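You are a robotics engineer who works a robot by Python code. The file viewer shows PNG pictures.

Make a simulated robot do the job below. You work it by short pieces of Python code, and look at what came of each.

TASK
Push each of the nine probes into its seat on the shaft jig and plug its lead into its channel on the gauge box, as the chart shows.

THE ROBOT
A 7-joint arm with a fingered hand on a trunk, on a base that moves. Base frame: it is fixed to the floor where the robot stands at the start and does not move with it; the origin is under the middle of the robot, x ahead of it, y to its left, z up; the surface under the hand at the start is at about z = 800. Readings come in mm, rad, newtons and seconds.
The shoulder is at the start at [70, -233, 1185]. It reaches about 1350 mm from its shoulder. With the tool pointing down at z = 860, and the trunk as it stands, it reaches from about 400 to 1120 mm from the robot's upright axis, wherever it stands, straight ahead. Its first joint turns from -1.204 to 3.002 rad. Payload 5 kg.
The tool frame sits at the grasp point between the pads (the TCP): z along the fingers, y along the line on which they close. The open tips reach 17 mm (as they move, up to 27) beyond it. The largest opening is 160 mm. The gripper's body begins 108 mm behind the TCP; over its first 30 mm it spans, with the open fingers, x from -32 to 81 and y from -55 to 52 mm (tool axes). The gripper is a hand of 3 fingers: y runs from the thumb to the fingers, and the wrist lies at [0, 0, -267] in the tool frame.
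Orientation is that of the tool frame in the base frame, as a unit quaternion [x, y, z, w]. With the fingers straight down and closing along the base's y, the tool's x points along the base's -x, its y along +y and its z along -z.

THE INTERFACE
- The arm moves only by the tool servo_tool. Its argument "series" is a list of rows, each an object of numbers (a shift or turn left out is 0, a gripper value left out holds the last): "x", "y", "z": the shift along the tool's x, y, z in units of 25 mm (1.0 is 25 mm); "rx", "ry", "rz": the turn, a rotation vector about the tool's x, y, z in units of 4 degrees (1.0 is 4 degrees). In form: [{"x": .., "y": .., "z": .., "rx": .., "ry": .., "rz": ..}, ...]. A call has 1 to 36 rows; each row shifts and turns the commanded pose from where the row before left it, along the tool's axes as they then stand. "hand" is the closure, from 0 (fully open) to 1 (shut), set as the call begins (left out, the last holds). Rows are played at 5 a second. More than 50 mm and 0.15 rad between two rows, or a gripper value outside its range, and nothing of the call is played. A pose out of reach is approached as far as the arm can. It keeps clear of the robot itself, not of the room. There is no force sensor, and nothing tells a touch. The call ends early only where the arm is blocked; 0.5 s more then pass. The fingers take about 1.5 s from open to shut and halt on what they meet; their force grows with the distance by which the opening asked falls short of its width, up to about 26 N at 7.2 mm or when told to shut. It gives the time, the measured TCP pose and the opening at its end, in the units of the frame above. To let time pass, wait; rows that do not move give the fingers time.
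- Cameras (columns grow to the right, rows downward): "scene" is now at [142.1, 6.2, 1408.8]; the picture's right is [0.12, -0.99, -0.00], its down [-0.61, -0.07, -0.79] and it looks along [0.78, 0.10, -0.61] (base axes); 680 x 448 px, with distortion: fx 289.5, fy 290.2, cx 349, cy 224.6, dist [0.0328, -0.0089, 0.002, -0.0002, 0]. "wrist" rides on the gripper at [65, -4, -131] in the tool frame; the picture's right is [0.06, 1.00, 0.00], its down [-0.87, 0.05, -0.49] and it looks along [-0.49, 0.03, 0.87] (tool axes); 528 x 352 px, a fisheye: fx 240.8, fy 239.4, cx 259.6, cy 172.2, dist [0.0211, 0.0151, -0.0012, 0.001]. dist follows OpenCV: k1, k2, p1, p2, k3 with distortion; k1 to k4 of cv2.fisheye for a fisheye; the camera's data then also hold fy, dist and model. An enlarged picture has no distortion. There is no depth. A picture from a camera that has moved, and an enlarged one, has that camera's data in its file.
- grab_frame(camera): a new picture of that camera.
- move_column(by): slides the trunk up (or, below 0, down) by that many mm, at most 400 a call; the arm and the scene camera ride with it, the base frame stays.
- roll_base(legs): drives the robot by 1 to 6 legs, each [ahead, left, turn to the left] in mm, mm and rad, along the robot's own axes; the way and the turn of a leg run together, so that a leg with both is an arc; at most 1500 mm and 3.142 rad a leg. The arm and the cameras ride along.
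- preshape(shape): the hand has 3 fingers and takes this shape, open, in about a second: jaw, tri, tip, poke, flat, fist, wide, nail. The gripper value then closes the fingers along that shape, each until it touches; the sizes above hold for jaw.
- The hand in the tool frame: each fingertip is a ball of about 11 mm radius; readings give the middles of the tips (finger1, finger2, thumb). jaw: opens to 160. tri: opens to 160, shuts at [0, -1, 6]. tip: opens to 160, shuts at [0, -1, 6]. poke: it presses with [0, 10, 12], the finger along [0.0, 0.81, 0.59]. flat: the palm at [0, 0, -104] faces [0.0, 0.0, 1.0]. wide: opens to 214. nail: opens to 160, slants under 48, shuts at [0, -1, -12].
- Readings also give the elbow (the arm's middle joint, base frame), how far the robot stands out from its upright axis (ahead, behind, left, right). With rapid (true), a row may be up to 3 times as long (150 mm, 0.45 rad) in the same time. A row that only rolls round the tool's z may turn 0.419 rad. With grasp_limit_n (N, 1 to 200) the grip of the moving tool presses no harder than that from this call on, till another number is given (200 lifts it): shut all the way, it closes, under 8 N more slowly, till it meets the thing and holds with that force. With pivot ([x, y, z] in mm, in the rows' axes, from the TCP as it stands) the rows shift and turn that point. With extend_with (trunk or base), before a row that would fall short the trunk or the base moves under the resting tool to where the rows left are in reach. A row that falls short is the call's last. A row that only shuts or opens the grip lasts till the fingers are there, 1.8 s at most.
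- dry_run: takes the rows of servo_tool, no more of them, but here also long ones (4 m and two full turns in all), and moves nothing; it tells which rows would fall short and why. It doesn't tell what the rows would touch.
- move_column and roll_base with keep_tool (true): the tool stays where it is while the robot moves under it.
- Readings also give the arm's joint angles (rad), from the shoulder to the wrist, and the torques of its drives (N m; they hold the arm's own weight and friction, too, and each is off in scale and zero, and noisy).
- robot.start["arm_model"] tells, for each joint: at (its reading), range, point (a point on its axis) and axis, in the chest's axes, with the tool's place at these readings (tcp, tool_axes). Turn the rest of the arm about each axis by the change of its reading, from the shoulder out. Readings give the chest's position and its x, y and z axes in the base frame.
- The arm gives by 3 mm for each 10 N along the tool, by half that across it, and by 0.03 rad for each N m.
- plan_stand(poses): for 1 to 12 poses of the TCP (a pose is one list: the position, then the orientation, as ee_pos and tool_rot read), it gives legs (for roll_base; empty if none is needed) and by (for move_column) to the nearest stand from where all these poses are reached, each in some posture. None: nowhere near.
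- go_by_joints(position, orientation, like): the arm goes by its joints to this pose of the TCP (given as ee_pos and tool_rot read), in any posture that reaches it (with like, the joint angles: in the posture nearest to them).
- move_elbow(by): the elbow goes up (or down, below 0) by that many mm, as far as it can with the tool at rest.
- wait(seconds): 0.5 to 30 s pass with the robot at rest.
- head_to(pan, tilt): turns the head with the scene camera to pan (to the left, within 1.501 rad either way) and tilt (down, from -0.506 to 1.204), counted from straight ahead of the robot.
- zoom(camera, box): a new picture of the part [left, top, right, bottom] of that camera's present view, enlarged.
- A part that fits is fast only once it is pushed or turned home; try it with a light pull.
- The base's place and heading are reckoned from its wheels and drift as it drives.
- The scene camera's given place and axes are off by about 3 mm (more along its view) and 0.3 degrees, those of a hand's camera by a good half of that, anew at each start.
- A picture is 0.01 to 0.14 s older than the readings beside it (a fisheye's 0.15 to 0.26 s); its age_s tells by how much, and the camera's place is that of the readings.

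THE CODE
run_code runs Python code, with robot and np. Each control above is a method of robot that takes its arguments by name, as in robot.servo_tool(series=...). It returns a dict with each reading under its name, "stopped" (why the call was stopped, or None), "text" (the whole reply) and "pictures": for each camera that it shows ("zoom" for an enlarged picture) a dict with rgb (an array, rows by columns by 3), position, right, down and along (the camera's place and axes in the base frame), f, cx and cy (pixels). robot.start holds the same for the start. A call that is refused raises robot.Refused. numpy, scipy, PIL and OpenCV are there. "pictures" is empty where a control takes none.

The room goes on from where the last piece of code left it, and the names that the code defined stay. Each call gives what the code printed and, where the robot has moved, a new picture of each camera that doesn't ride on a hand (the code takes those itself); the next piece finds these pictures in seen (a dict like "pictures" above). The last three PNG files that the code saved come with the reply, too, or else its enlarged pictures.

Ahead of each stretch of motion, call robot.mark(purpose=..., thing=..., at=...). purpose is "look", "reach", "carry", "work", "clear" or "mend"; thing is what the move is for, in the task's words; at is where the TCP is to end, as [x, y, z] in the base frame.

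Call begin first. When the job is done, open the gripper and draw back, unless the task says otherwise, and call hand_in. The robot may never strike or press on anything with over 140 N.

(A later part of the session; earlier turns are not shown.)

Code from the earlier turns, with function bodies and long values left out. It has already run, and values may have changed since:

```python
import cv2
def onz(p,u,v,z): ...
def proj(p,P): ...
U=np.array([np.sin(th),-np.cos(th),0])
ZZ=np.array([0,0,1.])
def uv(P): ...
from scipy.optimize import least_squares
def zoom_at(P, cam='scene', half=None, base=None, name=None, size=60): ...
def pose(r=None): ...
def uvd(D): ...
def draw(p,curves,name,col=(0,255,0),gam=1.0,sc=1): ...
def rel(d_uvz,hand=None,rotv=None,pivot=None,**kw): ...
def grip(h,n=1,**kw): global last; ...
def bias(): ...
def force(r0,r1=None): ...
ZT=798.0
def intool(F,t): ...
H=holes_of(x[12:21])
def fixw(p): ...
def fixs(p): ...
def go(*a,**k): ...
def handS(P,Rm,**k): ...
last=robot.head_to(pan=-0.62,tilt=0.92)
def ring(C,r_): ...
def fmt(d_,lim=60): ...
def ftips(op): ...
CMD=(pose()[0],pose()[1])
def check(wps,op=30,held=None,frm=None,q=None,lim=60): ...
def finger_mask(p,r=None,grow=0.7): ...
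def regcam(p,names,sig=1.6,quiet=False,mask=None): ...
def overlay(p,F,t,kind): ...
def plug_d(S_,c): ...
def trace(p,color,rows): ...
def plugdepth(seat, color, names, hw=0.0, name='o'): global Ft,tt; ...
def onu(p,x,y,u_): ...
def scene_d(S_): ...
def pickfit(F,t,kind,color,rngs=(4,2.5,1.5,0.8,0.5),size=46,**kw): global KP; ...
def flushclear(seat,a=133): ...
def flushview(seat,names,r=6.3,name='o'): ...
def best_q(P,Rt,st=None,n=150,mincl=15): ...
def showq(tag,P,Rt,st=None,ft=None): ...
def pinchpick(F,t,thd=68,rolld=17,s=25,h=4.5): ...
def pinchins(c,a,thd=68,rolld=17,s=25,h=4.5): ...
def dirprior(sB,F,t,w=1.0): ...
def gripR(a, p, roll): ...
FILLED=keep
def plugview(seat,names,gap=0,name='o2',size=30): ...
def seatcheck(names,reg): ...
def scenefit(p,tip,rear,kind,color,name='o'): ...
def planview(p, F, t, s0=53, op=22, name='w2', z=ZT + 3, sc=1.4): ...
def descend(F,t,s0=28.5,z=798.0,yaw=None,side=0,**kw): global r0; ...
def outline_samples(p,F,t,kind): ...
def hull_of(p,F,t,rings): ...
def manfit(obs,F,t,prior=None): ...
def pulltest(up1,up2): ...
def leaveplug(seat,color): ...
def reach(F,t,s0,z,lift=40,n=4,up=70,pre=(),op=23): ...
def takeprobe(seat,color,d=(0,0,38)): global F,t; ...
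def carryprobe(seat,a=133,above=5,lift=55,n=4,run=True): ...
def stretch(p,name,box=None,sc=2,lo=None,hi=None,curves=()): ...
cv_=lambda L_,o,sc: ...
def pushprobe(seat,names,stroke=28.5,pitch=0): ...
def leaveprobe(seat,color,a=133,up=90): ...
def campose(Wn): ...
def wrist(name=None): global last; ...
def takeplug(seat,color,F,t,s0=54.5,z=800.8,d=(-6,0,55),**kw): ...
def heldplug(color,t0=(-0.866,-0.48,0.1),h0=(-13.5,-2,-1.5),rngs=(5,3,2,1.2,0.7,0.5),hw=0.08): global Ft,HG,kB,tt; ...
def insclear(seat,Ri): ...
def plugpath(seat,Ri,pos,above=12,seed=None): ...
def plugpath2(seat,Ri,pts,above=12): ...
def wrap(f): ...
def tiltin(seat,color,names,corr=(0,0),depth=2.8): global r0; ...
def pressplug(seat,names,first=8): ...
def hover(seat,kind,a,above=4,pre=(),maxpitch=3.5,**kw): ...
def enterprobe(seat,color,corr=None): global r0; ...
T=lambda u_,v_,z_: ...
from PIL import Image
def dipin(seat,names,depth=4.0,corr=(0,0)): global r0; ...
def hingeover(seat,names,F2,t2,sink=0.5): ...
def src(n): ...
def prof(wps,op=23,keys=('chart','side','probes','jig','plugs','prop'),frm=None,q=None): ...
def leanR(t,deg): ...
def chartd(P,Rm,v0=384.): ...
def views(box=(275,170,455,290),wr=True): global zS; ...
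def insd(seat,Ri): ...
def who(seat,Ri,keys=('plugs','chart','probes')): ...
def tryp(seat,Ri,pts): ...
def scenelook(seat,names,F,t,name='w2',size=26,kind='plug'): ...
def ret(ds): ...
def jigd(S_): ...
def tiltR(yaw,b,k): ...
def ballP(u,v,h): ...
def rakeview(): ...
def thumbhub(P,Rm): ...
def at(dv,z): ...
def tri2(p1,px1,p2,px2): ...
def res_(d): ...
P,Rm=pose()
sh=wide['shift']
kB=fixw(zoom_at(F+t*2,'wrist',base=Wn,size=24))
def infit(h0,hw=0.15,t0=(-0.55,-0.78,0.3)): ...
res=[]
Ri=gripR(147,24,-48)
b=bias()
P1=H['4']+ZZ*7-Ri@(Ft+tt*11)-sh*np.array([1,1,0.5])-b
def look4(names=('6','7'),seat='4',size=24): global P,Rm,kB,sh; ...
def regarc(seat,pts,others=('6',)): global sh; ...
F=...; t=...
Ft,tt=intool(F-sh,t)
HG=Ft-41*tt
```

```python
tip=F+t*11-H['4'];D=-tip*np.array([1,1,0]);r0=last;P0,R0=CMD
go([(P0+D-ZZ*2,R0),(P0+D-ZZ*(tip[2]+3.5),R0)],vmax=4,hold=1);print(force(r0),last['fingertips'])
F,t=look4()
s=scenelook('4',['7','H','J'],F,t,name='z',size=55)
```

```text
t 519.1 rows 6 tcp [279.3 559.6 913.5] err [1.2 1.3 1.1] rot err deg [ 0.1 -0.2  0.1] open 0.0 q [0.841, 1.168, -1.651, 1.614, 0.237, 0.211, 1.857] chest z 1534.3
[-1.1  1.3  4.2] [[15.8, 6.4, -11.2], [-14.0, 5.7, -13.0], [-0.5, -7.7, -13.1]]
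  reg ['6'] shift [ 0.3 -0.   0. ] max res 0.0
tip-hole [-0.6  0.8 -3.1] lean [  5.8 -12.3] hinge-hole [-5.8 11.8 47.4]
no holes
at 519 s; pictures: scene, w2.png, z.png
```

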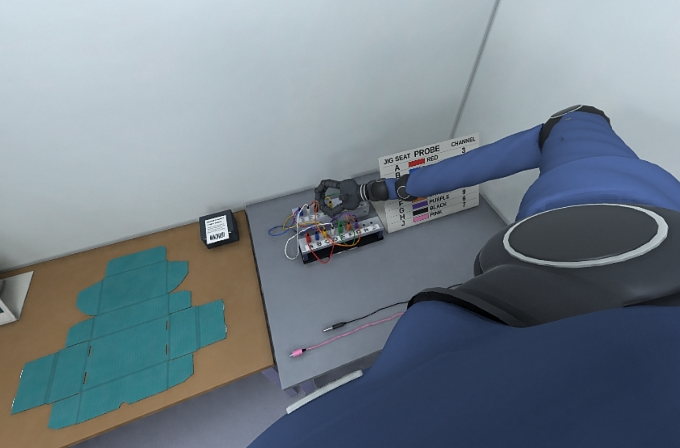

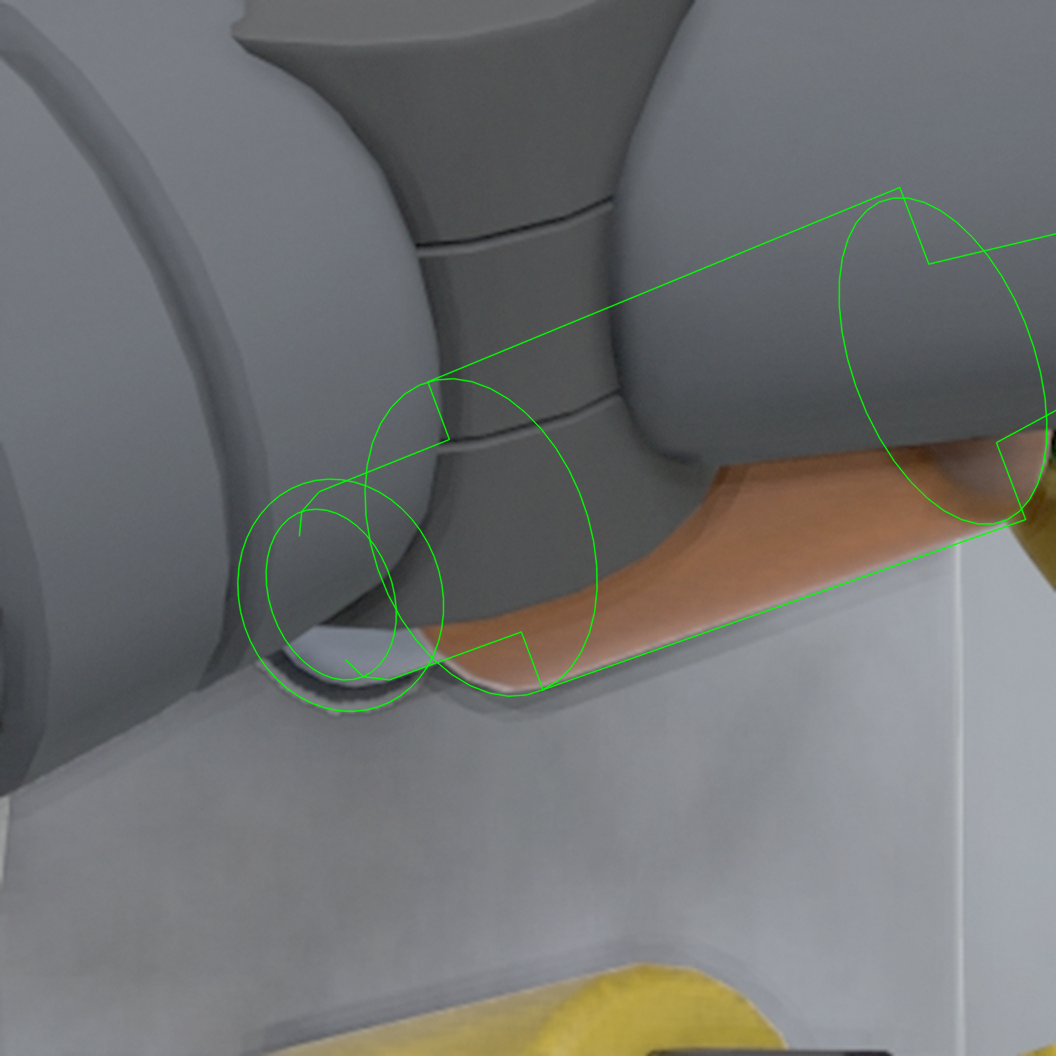

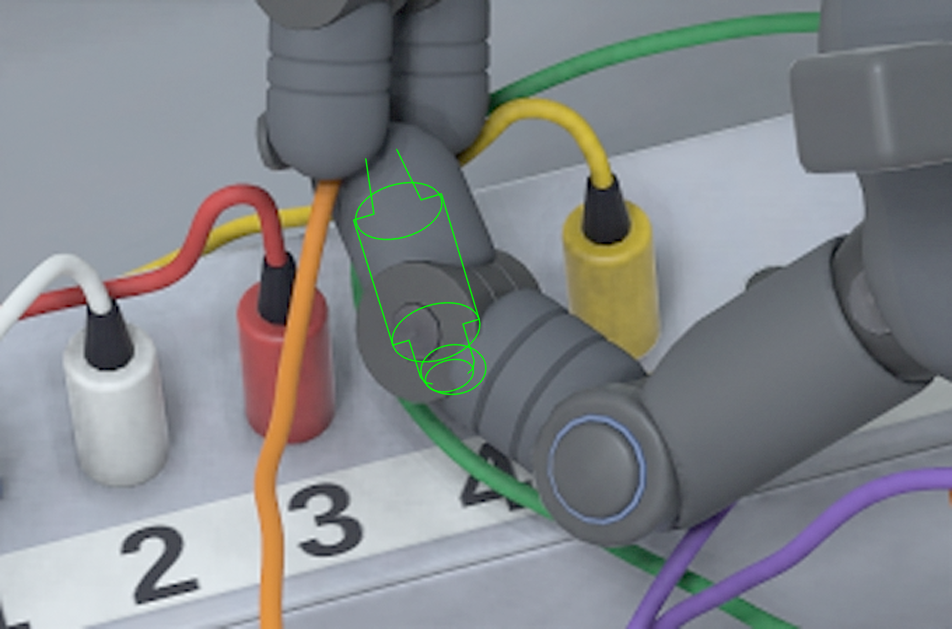

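```python
D=-(F-41*t-H['4'])*np.array([1,1,0]);P0,R0=CMD
go([(P0+D*0.5-ZZ*0.3,R0),(P0+D-ZZ*2.5,R0)],vmax=4,hold=1);print(force(r0),last['fingertips'])
def homeview(seat,names,gap=0,size=26):
    Wn=wrist();wide=fixw(zoom_at(np.mean([H[c_] for c_ in list(names)+[seat]],0)+ZZ*5,'wrist',base=Wn,size=75));wide=regcam(wide,list(names),mask=finger_mask(wide,grow=4))
    g=fixw(zoom_at(H[seat]+ZZ*14,'wrist',base=Wn,size=size));g['position']=g['position']+wide.get('shift',0)
    draw(g,overlay(g,H[seat]+ZZ*gap,-ZZ,'plug')+[proj(g,ring(H[seat],5.8))],'w2',gam=0.55,sc=1.6);return g
g=homeview('4',['6','7'],gap=5)
s=scenelook('4',['7','H','J'],H['4']+ZZ*5,-ZZ,name='z',size=55)
```

```text
t 520.4 rows 6 tcp [285.5 548.9 912.5] err [1.7 2.5 2.6] rot err deg [-0.  -0.3  0.1] open 0.0 q [0.826, 1.183, -1.651, 1.634, 0.248, 0.211, 1.847] chest z 1534.2
[-2.7  2.3  3.4] [[15.8, 6.4, -11.2], [-14.0, 5.7, -13.0], [-0.5, -7.7, -13.1]]
  reg ['6'] shift [-0.2  1.3  0.9] max res 0.0
no holes
at 520 s; pictures: scene, w2.png, z.png
```

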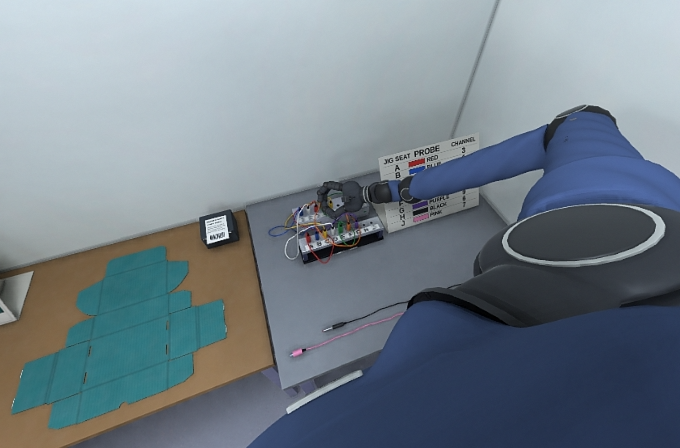

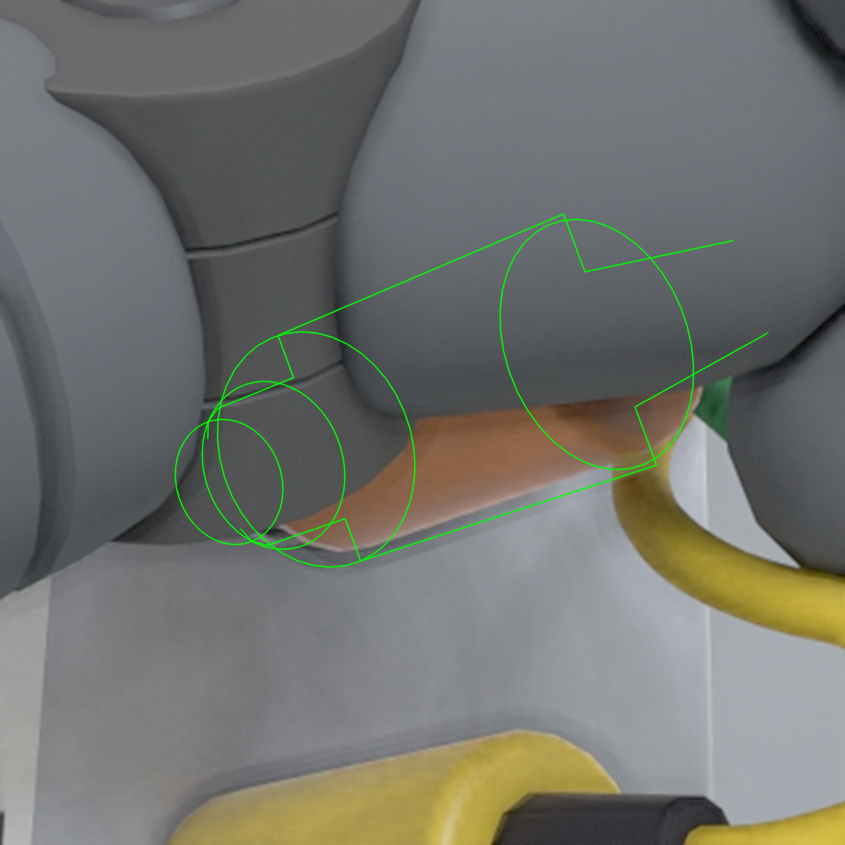

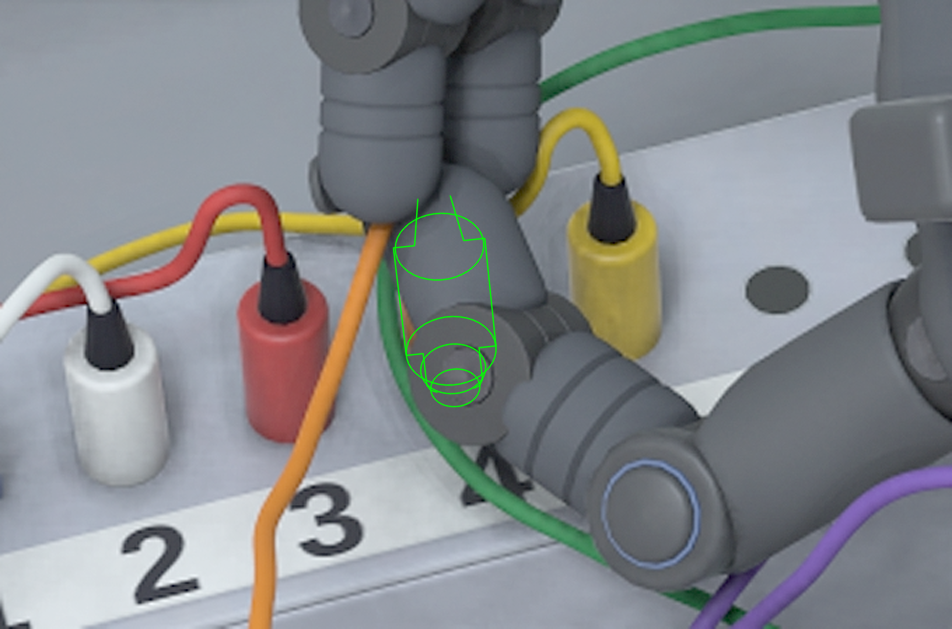

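```python
rel([1.2,-1.2,-7],vmax=3,hold=0);f=force(r0);print(f,last['fingertips'])
for i in range(2):
    if f[2]<17:
        rel([0,0,-float(np.clip((21-f[2])/1.9,2.5,5))],vmax=3,hold=0);f=force(r0);print(f,last['fingertips'])
g=homeview('4',['6','7'],gap=0)
P,Rm=pose();print(fmt(scene_d(handS(P,Rm,ft=last['fingertips'])),30))
s=scenelook('4',['6','H','J'],H['4'],-ZZ,name='z',size=55)
```

```text
t 521.6 rows 4 tcp [286.6 548.6 906. ] err [1.5 3.4 3.1] rot err deg [-0.1 -0.4  0.1] open 0.0 q [0.836, 1.178, -1.674, 1.623, 0.264, 0.215, 1.85] chest z 1533.1
[-2.6  1.7  8.6] [[15.8, 6.4, -11.2], [-15.3, 6.4, -13.3], [-0.5, -7.7, -13.1]]
t 522.6 rows 4 tcp [285.7 549.1 904. ] err [0.6 3.8 6.1] rot err deg [ 0.1 -0.7  0. ] open 0.0 q [0.831, 1.173, -1.674, 1.616, 0.269, 0.216, 1.848] chest z 1533.9
[-3.4  3.2 13.4] [[15.8, 6.4, -11.2], [-15.3, 6.4, -13.3], [-1.0, -7.5, -12.6]]
t 523.6 rows 3 tcp [285.7 548.2 900.8] err [0.6 2.9 6.9] rot err deg [ 0.  -0.7 -0. ] open 0.0 q [0.827, 1.169, -1.672, 1.609, 0.269, 0.218, 1.848] chest z 1533.3
[-3.1 -0.2 17.4] [[15.8, 6.4, -11.2], [-14.9, 8.3, -12.6], [-1.0, -7.5, -12.6]]
  reg ['6'] shift [-0.5  0.3  0.2] max res 0.0
{'box': 15, 'probes': 19, 'plugs': 7}
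  reg ['6'] shift [-0.1  0.1  0. ] max res 0.0
at 524 s; pictures: scene, w2.png, z.png
```

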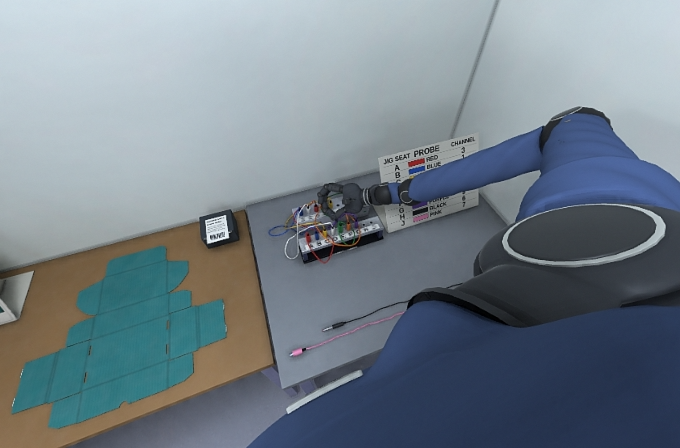

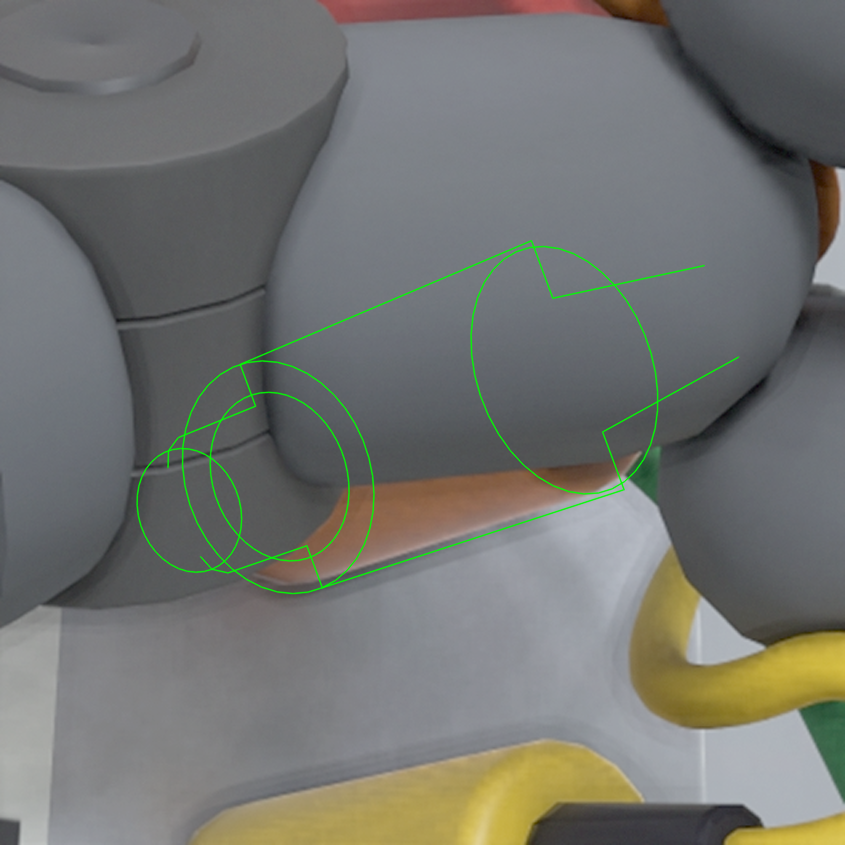

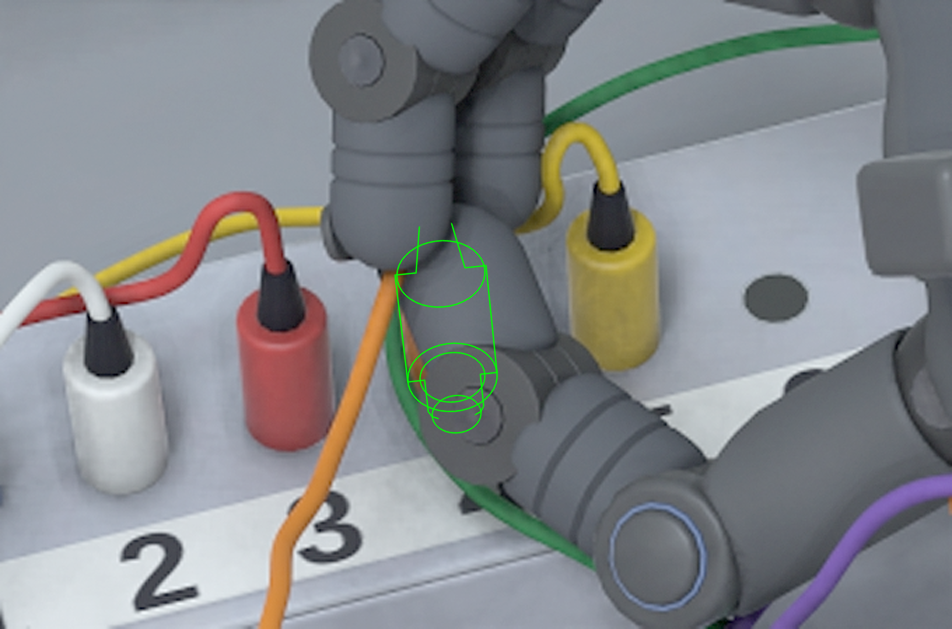

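```python
rel([0,0,-2],vmax=3,hold=0);print(force(r0),last['fingertips'])
pulltest(10,4)
g=homeview('4',['6','7'],gap=0)
P,Rm=pose();FILLED.add('4')
for op in (0,13,22):
    print(op,[fmt(scene_d(handS(P+d,Rm,ft=ftips(op))),20) for d in (0*U,-Rm[:,2]*12+ZZ*6,-Rm[:,2]*25+ZZ*14,-Rm[:,2]*45+ZZ*55)])
```

```text
t 524.4 rows 3 tcp [286.8 548.4 899.8] err [1.7 3.1 7.9] rot err deg [-0.  -0.8  0. ] open 0.0 q [0.826, 1.168, -1.67, 1.606, 0.272, 0.222, 1.848] chest z 1533.4
[-4.2  1.  19.8] [[15.8, 6.4, -11.2], [-14.2, 9.6, -12.0], [-1.0, -7.5, -12.6]]
unloaded [-1.1  3.1 -0.1] [285.8 548.4 903.1]
pull [-1.7  3.1 -1.7] [286.3 547.6 902.8]
  reg ['6'] shift [ 0.1 -0.1 -0.1] max res 0.0
0 [{'box': 15, 'probes': 19, 'plugs': -3}, {'plugs': 7}, {'plugs': 18}, {}]
13 [{'box': 11, 'probes': 19, 'plugs': 2}, {'plugs': 11}, {}, {}]
22 [{'box': 9, 'probes': 19, 'plugs': 6}, {'plugs': 14}, {}, {}]
at 526 s; pictures: scene, w2.png
```

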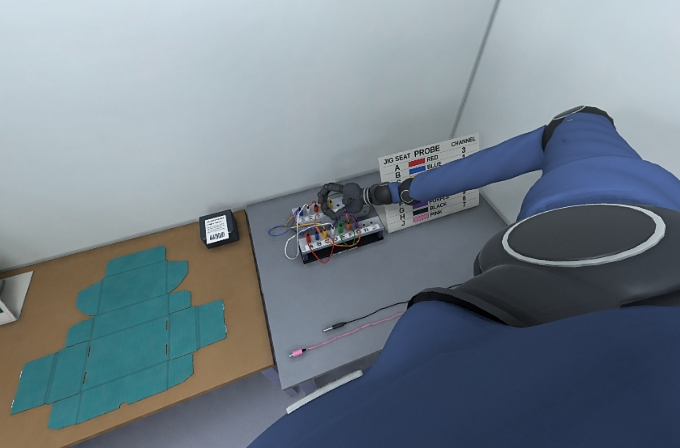

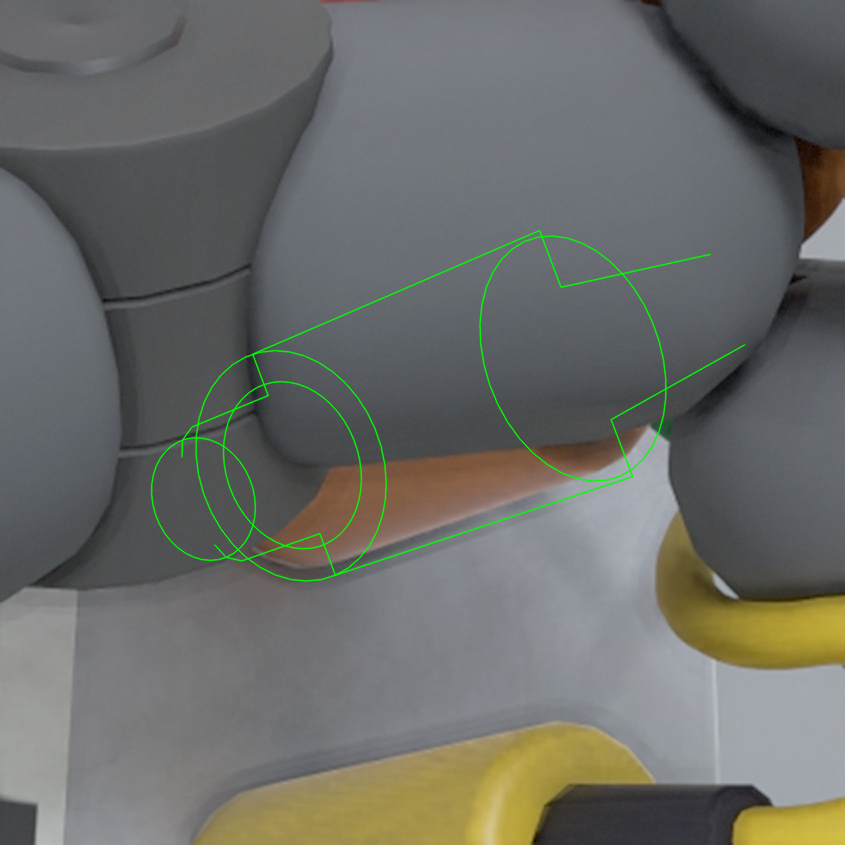

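```python
P0,R0=CMD;z_=R0[:,2]
wr=[(P0-z_*5+ZZ*10,R0),(P0-z_*12+ZZ*34,R0),(P0-z_*45+ZZ*85,R0)]
check(wr,op=18,lim=30)
robot.mark(purpose='clear',thing='orange plug',at=[float(x) for x in wr[-1][0]])
grip(0.885,grasp_limit_n=24)
go(wr,vmax=18,hold=1)
w=views()
```

```text
rows 5 hand {'box': 21, 'jig': 24, 'probes': 21, 'plugs': 12} arm {'side': 113, 'jig': 97, 'chart': 42, 'probes': 95, 'prop': 64} joint margin 0.71 q end [0.89, 1.34, -1.65, 1.8, 0.18, 0.21, 1.88] elbow [ 805.   91. 1432.]
t 527.5 open 19.7 [[14.8, 20.3, -12.0], [-14.9, 19.1, -12.4], [0.4, -23.2, -13.6]] tcp [286.6 547.3 903. ] tq [29.0, 21.23, 16.3, 5.83, 2.92, 0.74, 0.47] None
t 529.3 rows 9 tcp [ 320.8  523.9 1005.9] err [ 1.3  1.1 -1. ] rot err deg [-0.1 -0.2  0. ] open 19.0 q [0.894, 1.349, -1.632, 1.812, 0.169, 0.194, 1.868] chest z 1534.7
at 529 s; pictures: scene, z.png, w.png
```

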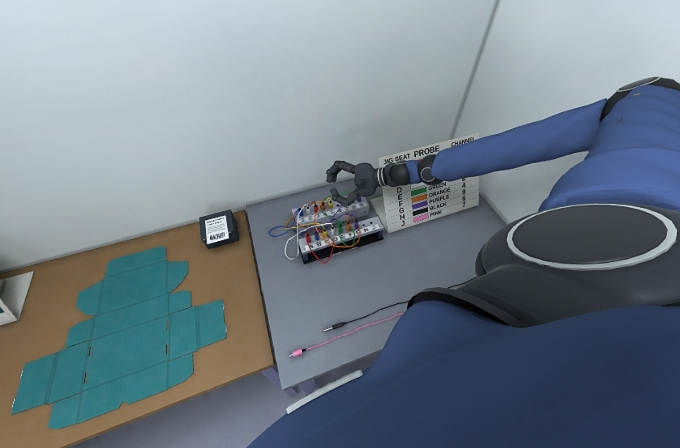

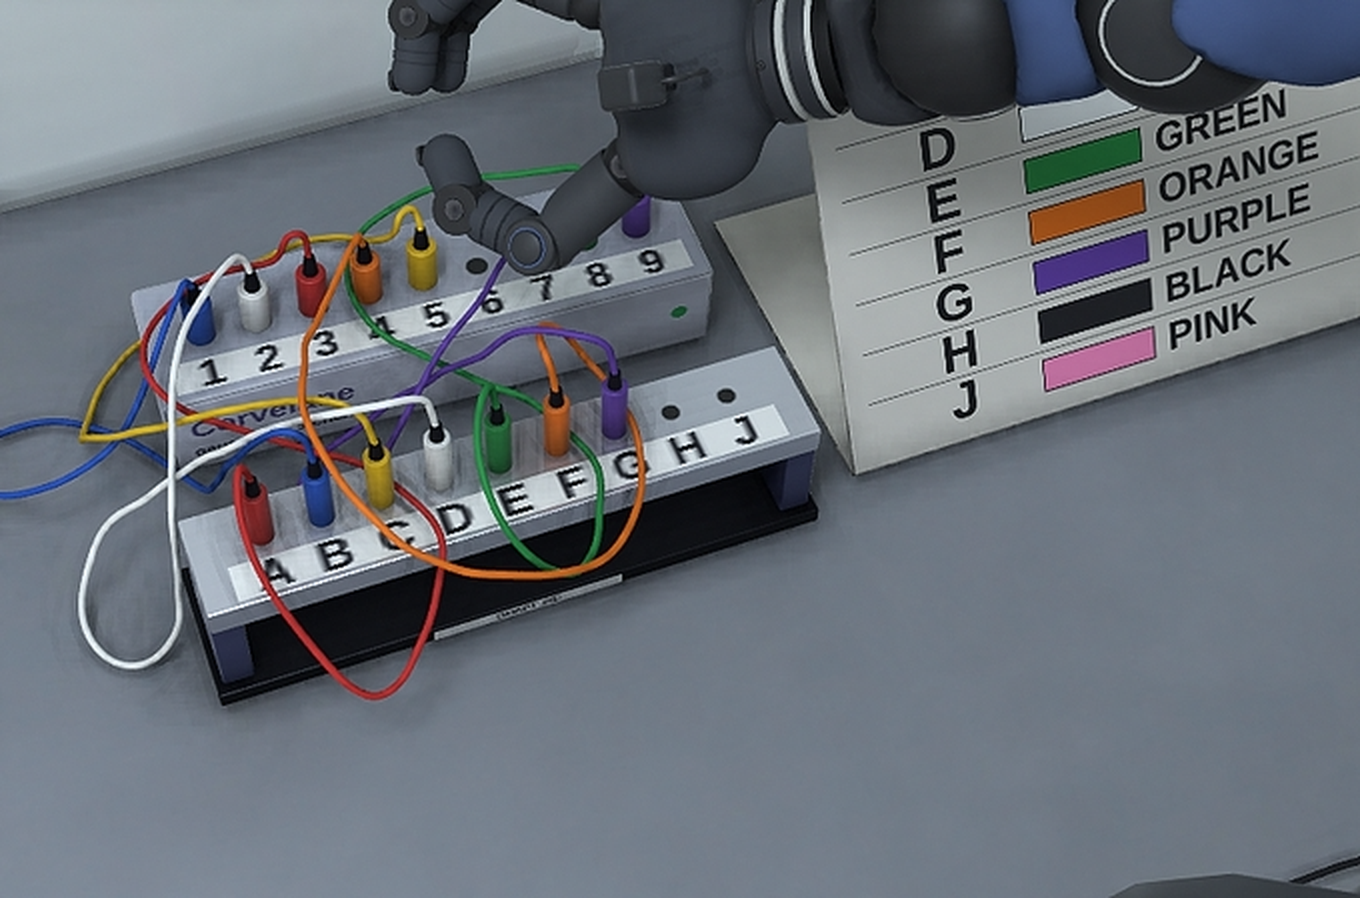

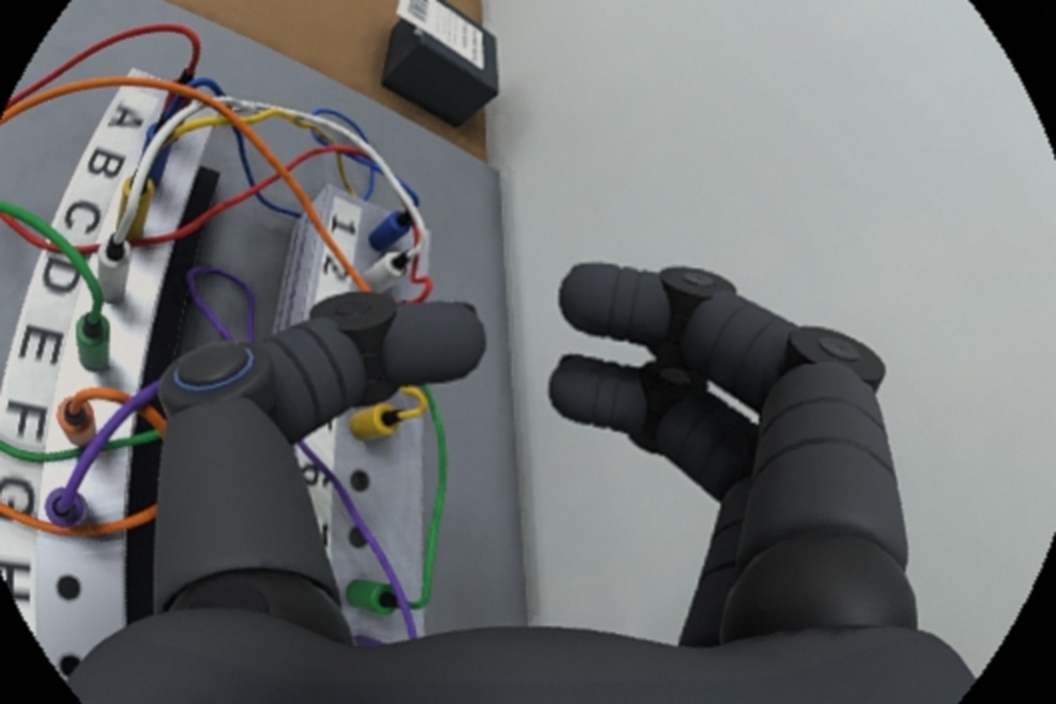

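```python
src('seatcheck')
W529=fixw(w);S529=zS
seatcheck(['A','B','C','D','E','F','G','1','2','3','4','5'],['H','J','6'])
zb=fixs(robot.zoom(camera='scene',box=[280,295,400,375])['pictures']['zoom']);draw(zb,[],'z',gam=0.7,sc=1.5)
```

```text
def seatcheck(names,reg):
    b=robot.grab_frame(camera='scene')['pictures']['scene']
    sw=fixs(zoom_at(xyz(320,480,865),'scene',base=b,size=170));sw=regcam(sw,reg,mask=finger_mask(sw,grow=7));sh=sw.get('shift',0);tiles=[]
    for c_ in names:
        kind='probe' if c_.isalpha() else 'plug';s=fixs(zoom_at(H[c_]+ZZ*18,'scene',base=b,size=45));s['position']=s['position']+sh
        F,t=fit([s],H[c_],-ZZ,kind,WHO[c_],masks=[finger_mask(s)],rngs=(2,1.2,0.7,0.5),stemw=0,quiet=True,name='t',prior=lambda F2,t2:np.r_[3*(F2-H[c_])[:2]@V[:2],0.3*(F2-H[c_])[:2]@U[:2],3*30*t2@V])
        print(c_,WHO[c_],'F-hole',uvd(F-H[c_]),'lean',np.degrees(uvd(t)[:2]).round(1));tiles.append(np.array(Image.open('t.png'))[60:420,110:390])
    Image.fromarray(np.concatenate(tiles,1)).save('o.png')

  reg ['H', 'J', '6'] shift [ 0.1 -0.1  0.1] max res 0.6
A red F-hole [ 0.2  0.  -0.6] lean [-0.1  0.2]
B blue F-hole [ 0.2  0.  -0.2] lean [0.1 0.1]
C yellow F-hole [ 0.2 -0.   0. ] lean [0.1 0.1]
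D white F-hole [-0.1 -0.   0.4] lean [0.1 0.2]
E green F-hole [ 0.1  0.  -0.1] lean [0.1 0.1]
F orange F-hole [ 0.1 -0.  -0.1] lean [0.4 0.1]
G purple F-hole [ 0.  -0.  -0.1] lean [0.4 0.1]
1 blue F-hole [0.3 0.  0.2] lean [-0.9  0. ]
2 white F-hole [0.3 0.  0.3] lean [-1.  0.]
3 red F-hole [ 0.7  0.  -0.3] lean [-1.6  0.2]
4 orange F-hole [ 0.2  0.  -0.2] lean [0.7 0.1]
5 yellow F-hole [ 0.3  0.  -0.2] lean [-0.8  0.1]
at 529 s; pictures: t.png, z.png
```

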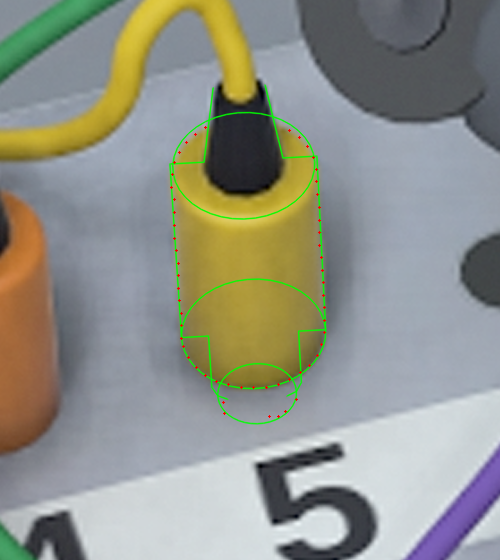

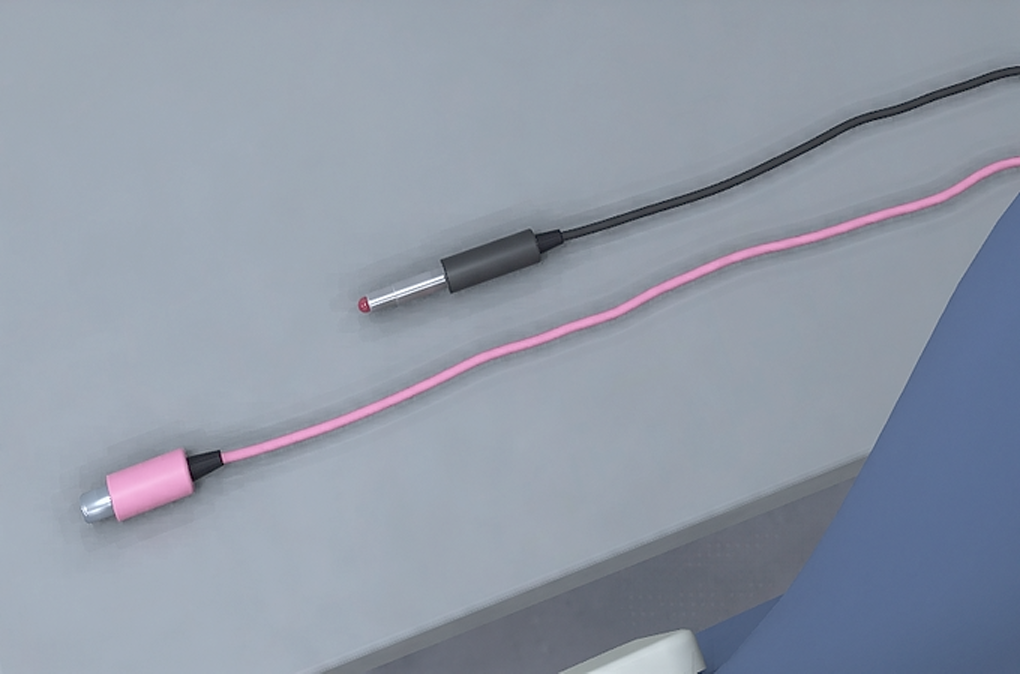

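```python
F,t=scenefit(zb,(357/1.5,306/1.5),(563/1.5,237/1.5),'probe','black')
for px in [(400,397),(480,359),(550,335),(620,311),(700,272)]: print('pink',uv(onz(zb,px[0]/1.5,px[1]/1.5,ZT+2)))
FB,tB=F,t
sv=(Ft.copy(),tt.copy(),HG.copy(),set(FILLED),last['fingertips'])
tt=np.array([-0.84,-0.525,0.11]);tt/=np.linalg.norm(tt);HG=np.array([-13,-2,-2.5]);Ft=HG+41*tt;last['fingertips']=[[15.3,4,-12.2],[-15.3,5.8,-10.8],[-0.3,-10,-12.8]]
def bestins(seat,n=4,As=range(60,156,6),Ps=(18,24,30,36),Ros=(-38,-32,-26,-20),lmax=27):
    res=[]
    for a in As:
        for p_ in Ps:
            for ro in Ros:
                l,d=insd(seat,gripR(a,p_,ro))
                if l<lmax: res.append((min(d['plugs'],d['probes']-8,d['box']-5,d['jig']-6,d['chart']-6)-0.12*l,a,p_,ro,round(l),fmt(d,40)))
    res.sort(key=lambda r:-r[0])
    for r in res[:n]: print('  ',round(r[0],1),r[1:])
for seat,extra in [('6','H'),('7','HJ6'),('7','J'),('6','HJ7')]:
    FILLED=set(sv[3])|set(extra);print(seat,'with',extra);bestins(seat)
Ft,tt,HG,FILLED,last['fingertips']=sv
```

```text
fit F [183.6 116.6 804.3] t [-1.0, 0.024, -0.0] yaw 178.6 n [189] ball [29] rms 0.09
pink [154.5  82.2 800. ]
pink [186.5  84.5 800. ]
pink [213.8  83.5 800. ]
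pink [241.4  82.4 800. ]
pink [274.9  85.2 800. ]
6 with H
   5.0 (138, 24, -20, 21, {'box': 32, 'jig': 38, 'chart': 16, 'probes': 20, 'plugs': 8, 'prop': 39})
   4.1 (138, 24, -26, 19, {'box': 29, 'jig': 34, 'chart': 20, 'probes': 18, 'plugs': 6})
   3.1 (138, 24, -32, 18, {'box': 26, 'jig': 31, 'chart': 22, 'probes': 16, 'plugs': 5})
   2.2 (138, 24, -38, 19, {'box': 22, 'jig': 29, 'chart': 23, 'probes': 15, 'plugs': 4})
7 with HJ6
   -2.7 (132, 30, -26, 24, {'box': 31, 'jig': 37, 'chart': 8, 'probes': 20, 'plugs': 0})
   -3.4 (132, 24, -32, 18, {'box': 26, 'jig': 30, 'chart': 5, 'probes': 7, 'plugs': 2})
   -3.7 (132, 30, -32, 24, {'box': 28, 'jig': 33, 'chart': 11, 'probes': 18, 'plugs': -1})
   -3.8 (132, 30, -20, 26, {'box': 32, 'chart': 5, 'probes': 22, 'plugs': 0})
7 with J
   1.5 (132, 30, -38, 24, {'box': 25, 'jig': 30, 'chart': 10, 'probes': 16, 'plugs': 5})
   0.5 (126, 30, -38, 24, {'box': 25, 'jig': 31, 'chart': 24, 'probes': 12, 'plugs': 3})
   0.1 (132, 30, -32, 24, {'box': 28, 'jig': 33, 'chart': 11, 'probes': 18, 'plugs': 3})
   -0.3 (120, 30, -38, 24, {'box': 25, 'jig': 32, 'chart': 36, 'probes': 11, 'plugs': 3})
6 with HJ7
   1.0 (144, 24, -38, 19, {'box': 22, 'jig': 30, 'chart': 9, 'probes': 16, 'plugs': 6, 'prop': 24})
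   0.2 (144, 24, -32, 18, {'box': 26, 'jig': 31, 'chart': 8, 'probes': 17, 'plugs': 5, 'prop': 23})
   0.1 (144, 30, -20, 26, {'box': 32, 'chart': 9, 'probes': 33, 'plugs': 3, 'prop': 35})
   -0.4 (144, 30, -26, 24, {'box': 31, 'jig': 38, 'chart': 15, 'probes': 31, 'plugs': 2, 'prop': 36})
at 529 s; pictures: o.png
```

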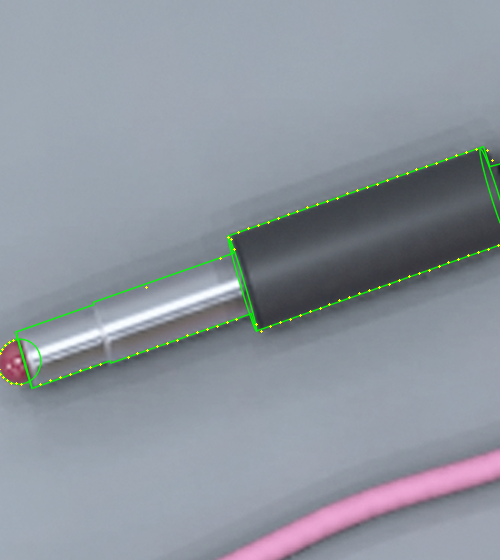

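```python
sv=(Ft.copy(),tt.copy(),HG.copy(),set(FILLED),last['fingertips'])
tt=np.array([-0.84,-0.525,0.11]);tt/=np.linalg.norm(tt);HG=np.array([-13,-2,-2.5]);Ft=HG+41*tt;last['fingertips']=[[15.3,4,-12.2],[-15.3,5.8,-10.8],[-0.3,-10,-12.8]]
for seat,extra,As in [('7','HJ',range(114,140,4)),('6','HJ7',range(132,152,3))]:
    FILLED=set(sv[3])|set(extra);print(seat,'with',extra);bestins(seat,As=As,Ps=(22,25,28,31),Ros=(-42,-38,-34,-30,-26))
Ft,tt,HG,FILLED,last['fingertips']=sv
F,t=FB,tB
wps,Pg=reach(F,t,29,838,lift=110,up=70,n=5)
for a,b_ in wps: print(uv(a),uvd(b_[:,2]*100),uvd(b_[:,0]*100))
go(wps,dry=True,wmax=0.148);
```

```text
7 with HJ
   2.4 (130, 31, -42, 26, {'box': 23, 'jig': 29, 'chart': 15, 'probes': 15, 'plugs': 6})
   1.4 (130, 31, -38, 25, {'box': 25, 'jig': 31, 'chart': 16, 'probes': 16, 'plugs': 4})
   1.2 (126, 31, -42, 26, {'box': 23, 'jig': 29, 'chart': 24, 'probes': 12, 'plugs': 5})
   0.6 (126, 31, -38, 25, {'box': 25, 'jig': 31, 'chart': 25, 'probes': 14, 'plugs': 4})
6 with HJ7
   2.5 (144, 25, -42, 21, {'box': 20, 'jig': 30, 'chart': 11, 'probes': 17, 'plugs': 6, 'prop': 26})
   2.1 (144, 25, -38, 20, {'box': 23, 'jig': 30, 'chart': 10, 'probes': 18, 'plugs': 5, 'prop': 26})
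   2.1 (141, 25, -34, 19, {'box': 25, 'jig': 31, 'chart': 18, 'probes': 14, 'plugs': 4, 'prop': 37})
   2.0 (141, 25, -38, 20, {'box': 23, 'jig': 30, 'chart': 18, 'probes': 13, 'plugs': 4, 'prop': 37})
rows 25 hand {'table': 40, 'chart': 68, 'probes': 55} arm {'side': 94, 'chart': 112, 'prop': 118} joint margin 0.15 q end [1.04, 0.82, -1.9, 2.24, -1.18, -0.72, 0.05] elbow [ 602.  265. 1321.]
[ 298.2  441.5 1057.5] [-73.9  27.7 -61.3] [-59.3 -69.9  39.9]
[ 276.8  360.1 1073. ] [-62.3   5.1 -78. ] [-30.  -93.7  17.9]
[ 255.4  278.7 1053.2] [-42.2 -10.2 -90.1] [ 21.9 -97.6   0.8]
[234.  197.3 998.2] [-18.7 -12.2 -97.5] [ 75.3 -65.5  -6.3]
[212.6 115.9 908. ] [   0.    0. -100.] [100.   -2.4   0. ]
[212.6 115.9 838. ] [   0.    0. -100.] [100.   -2.4   0. ]
dry 24 every row is in reach
fingertips at the last pose, as now bent (base frame): [[598.0, 173.0, 849.0], [593.0, 203.0, 849.0], [636.0, 194.0, 850.0]]
at 529 s; pictures: scene
```

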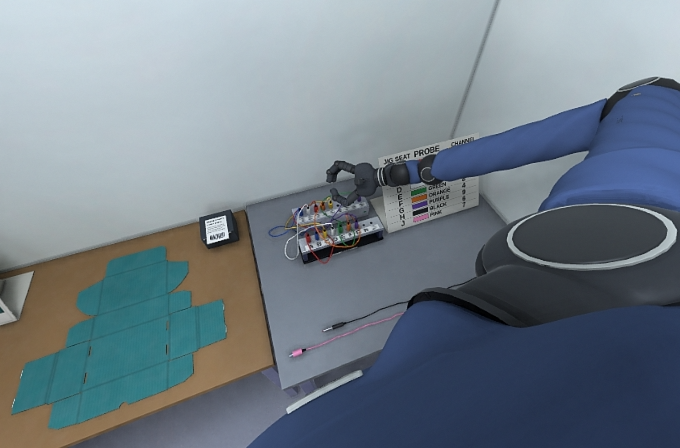

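```python
robot.mark(purpose='reach',thing='black probe',at=[float(x) for x in (Pg[0],Pg[1],799)])
go(wps,hold=1,wmax=0.148);print(uv(last['elbow']),last['fingertips'])
F,t=pickfit(F,t,'probe','black')
planview(fixw(zoom_at(F-t*20,'wrist',size=60)),F,t,s0=28.7,op=19)
```

```text
t 534.8 rows 25 tcp [215.5 117.9 837.4] err [ 3.   2.  -0.6] rot err deg [ 0.  -0.2  0.1] open 18.9 q [1.107, 0.805, -1.983, 2.246, -1.147, -0.716, 0.072] chest z 1534.0
[ 590.5  278.  1338.9] [[14.8, 20.3, -12.0], [-14.9, 19.1, -12.4], [-0.4, -19.7, -13.6]]
fit F [183.9 116.4 804.3] t [-1.0, 0.028, 0.0] yaw 178.4 n [184] ball [17] rms 0.11
at 535 s; pictures: scene, o.png, w2.png
```

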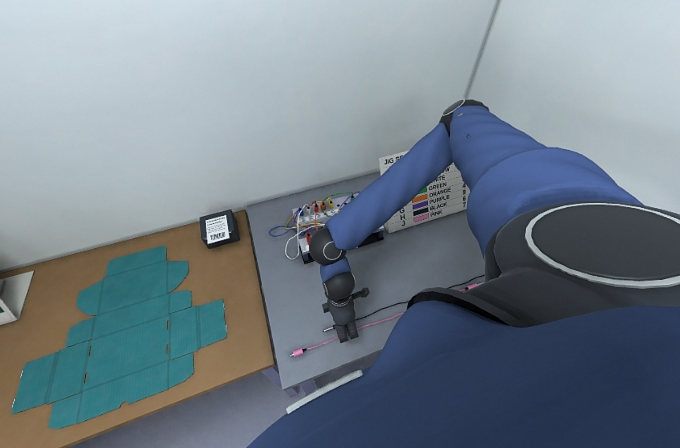

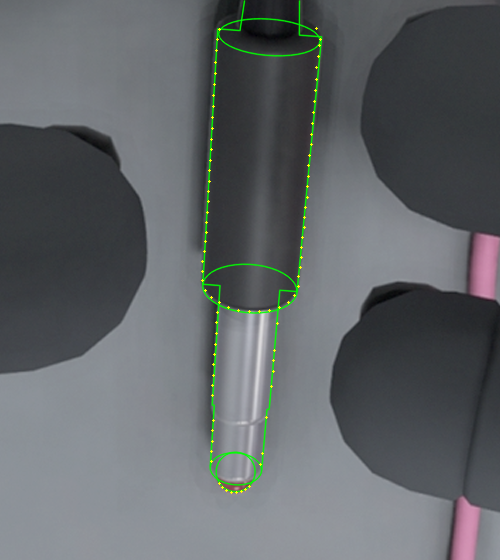

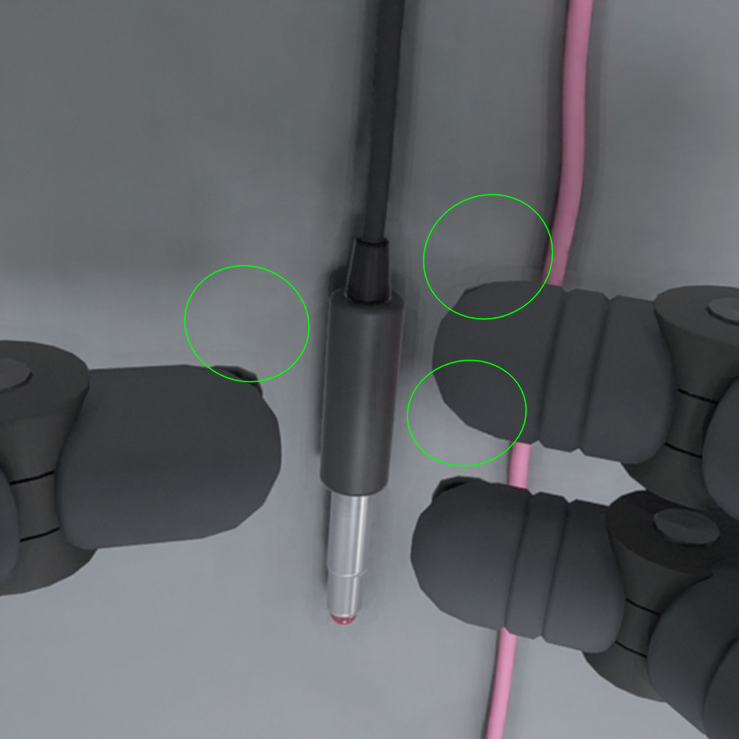

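```python
descend(F,t,s0=28.7,z=799.3)
k=fixw(zoom_at(F-t*20,'wrist',size=50));draw(k,[],'w2',gam=0.6,sc=1.4)
```

```text
t 536.3 rows 6 tcp [211.2 114.5 799. ] err [1.6 1.9 0.7] rot err deg [-0.1  0.1 -0.2] open 19.2 q [1.047, 0.794, -1.981, 2.175, -1.079, -0.738, -0.007] chest z 1534.1
force [-0.6 -1.   5.5] off [-1.4 -1.1 -5.3]
at 536 s; pictures: scene, w2.png
```

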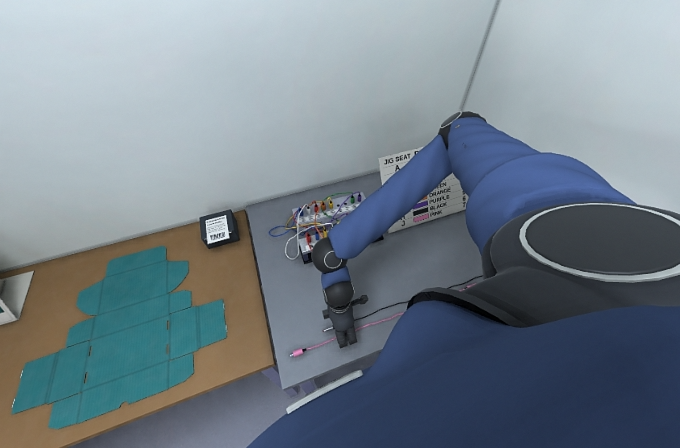

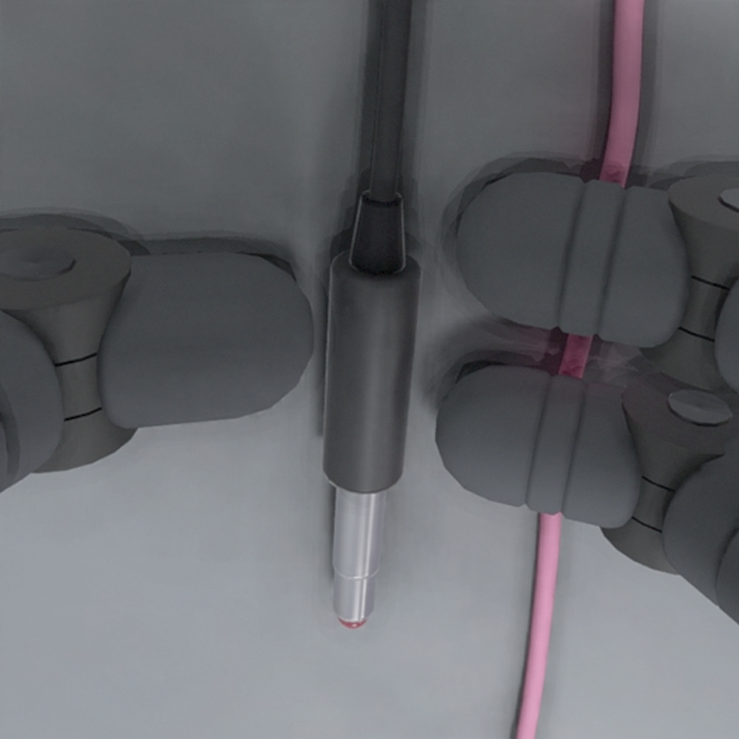

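```python
takeprobe('H','black',d=(0,6,38))
w=wrist();Image.fromarray(w['rgb']).resize((1056,704),Image.LANCZOS).save('w.png')
```

```text
t 537.5 open 7.0 [[15.3, 12.5, -12.0], [-14.2, 13.5, -11.5], [-0.3, -15.9, -12.6]] tcp [210.8 114.7 799.3] tq [30.29, 6.4, 11.01, 9.9, 0.34, -0.15, 0.46] None
t 539.4 rows 5 tcp [211.4 120.1 835.7] err [ 1.9  1.5 -0.6] rot err deg [ 0.   0.  -0.2] open 3.5 q [1.103, 0.799, -1.974, 2.236, -1.148, -0.709, 0.073] chest z 1535.3
[[15.1, 11.1, -12.2], [-15.3, 13.4, -12.3], [0.4, -13.8, -14.2]]
fit F [179.9 122.  840.5] t [-0.989, 0.106, 0.105] yaw 173.9 n [127] ball [15] rms 0.20
in tool: F [-31.1  -0.7  -6.4] t [-0.992, -0.077, -0.105] roll -4.4 tilt -6.0 dist [('13.5', 's 46.1'), ('14.9', 's 16.2'), ('19.0', 's 29.4')]
at 539 s; pictures: scene, o.png, w.png
```

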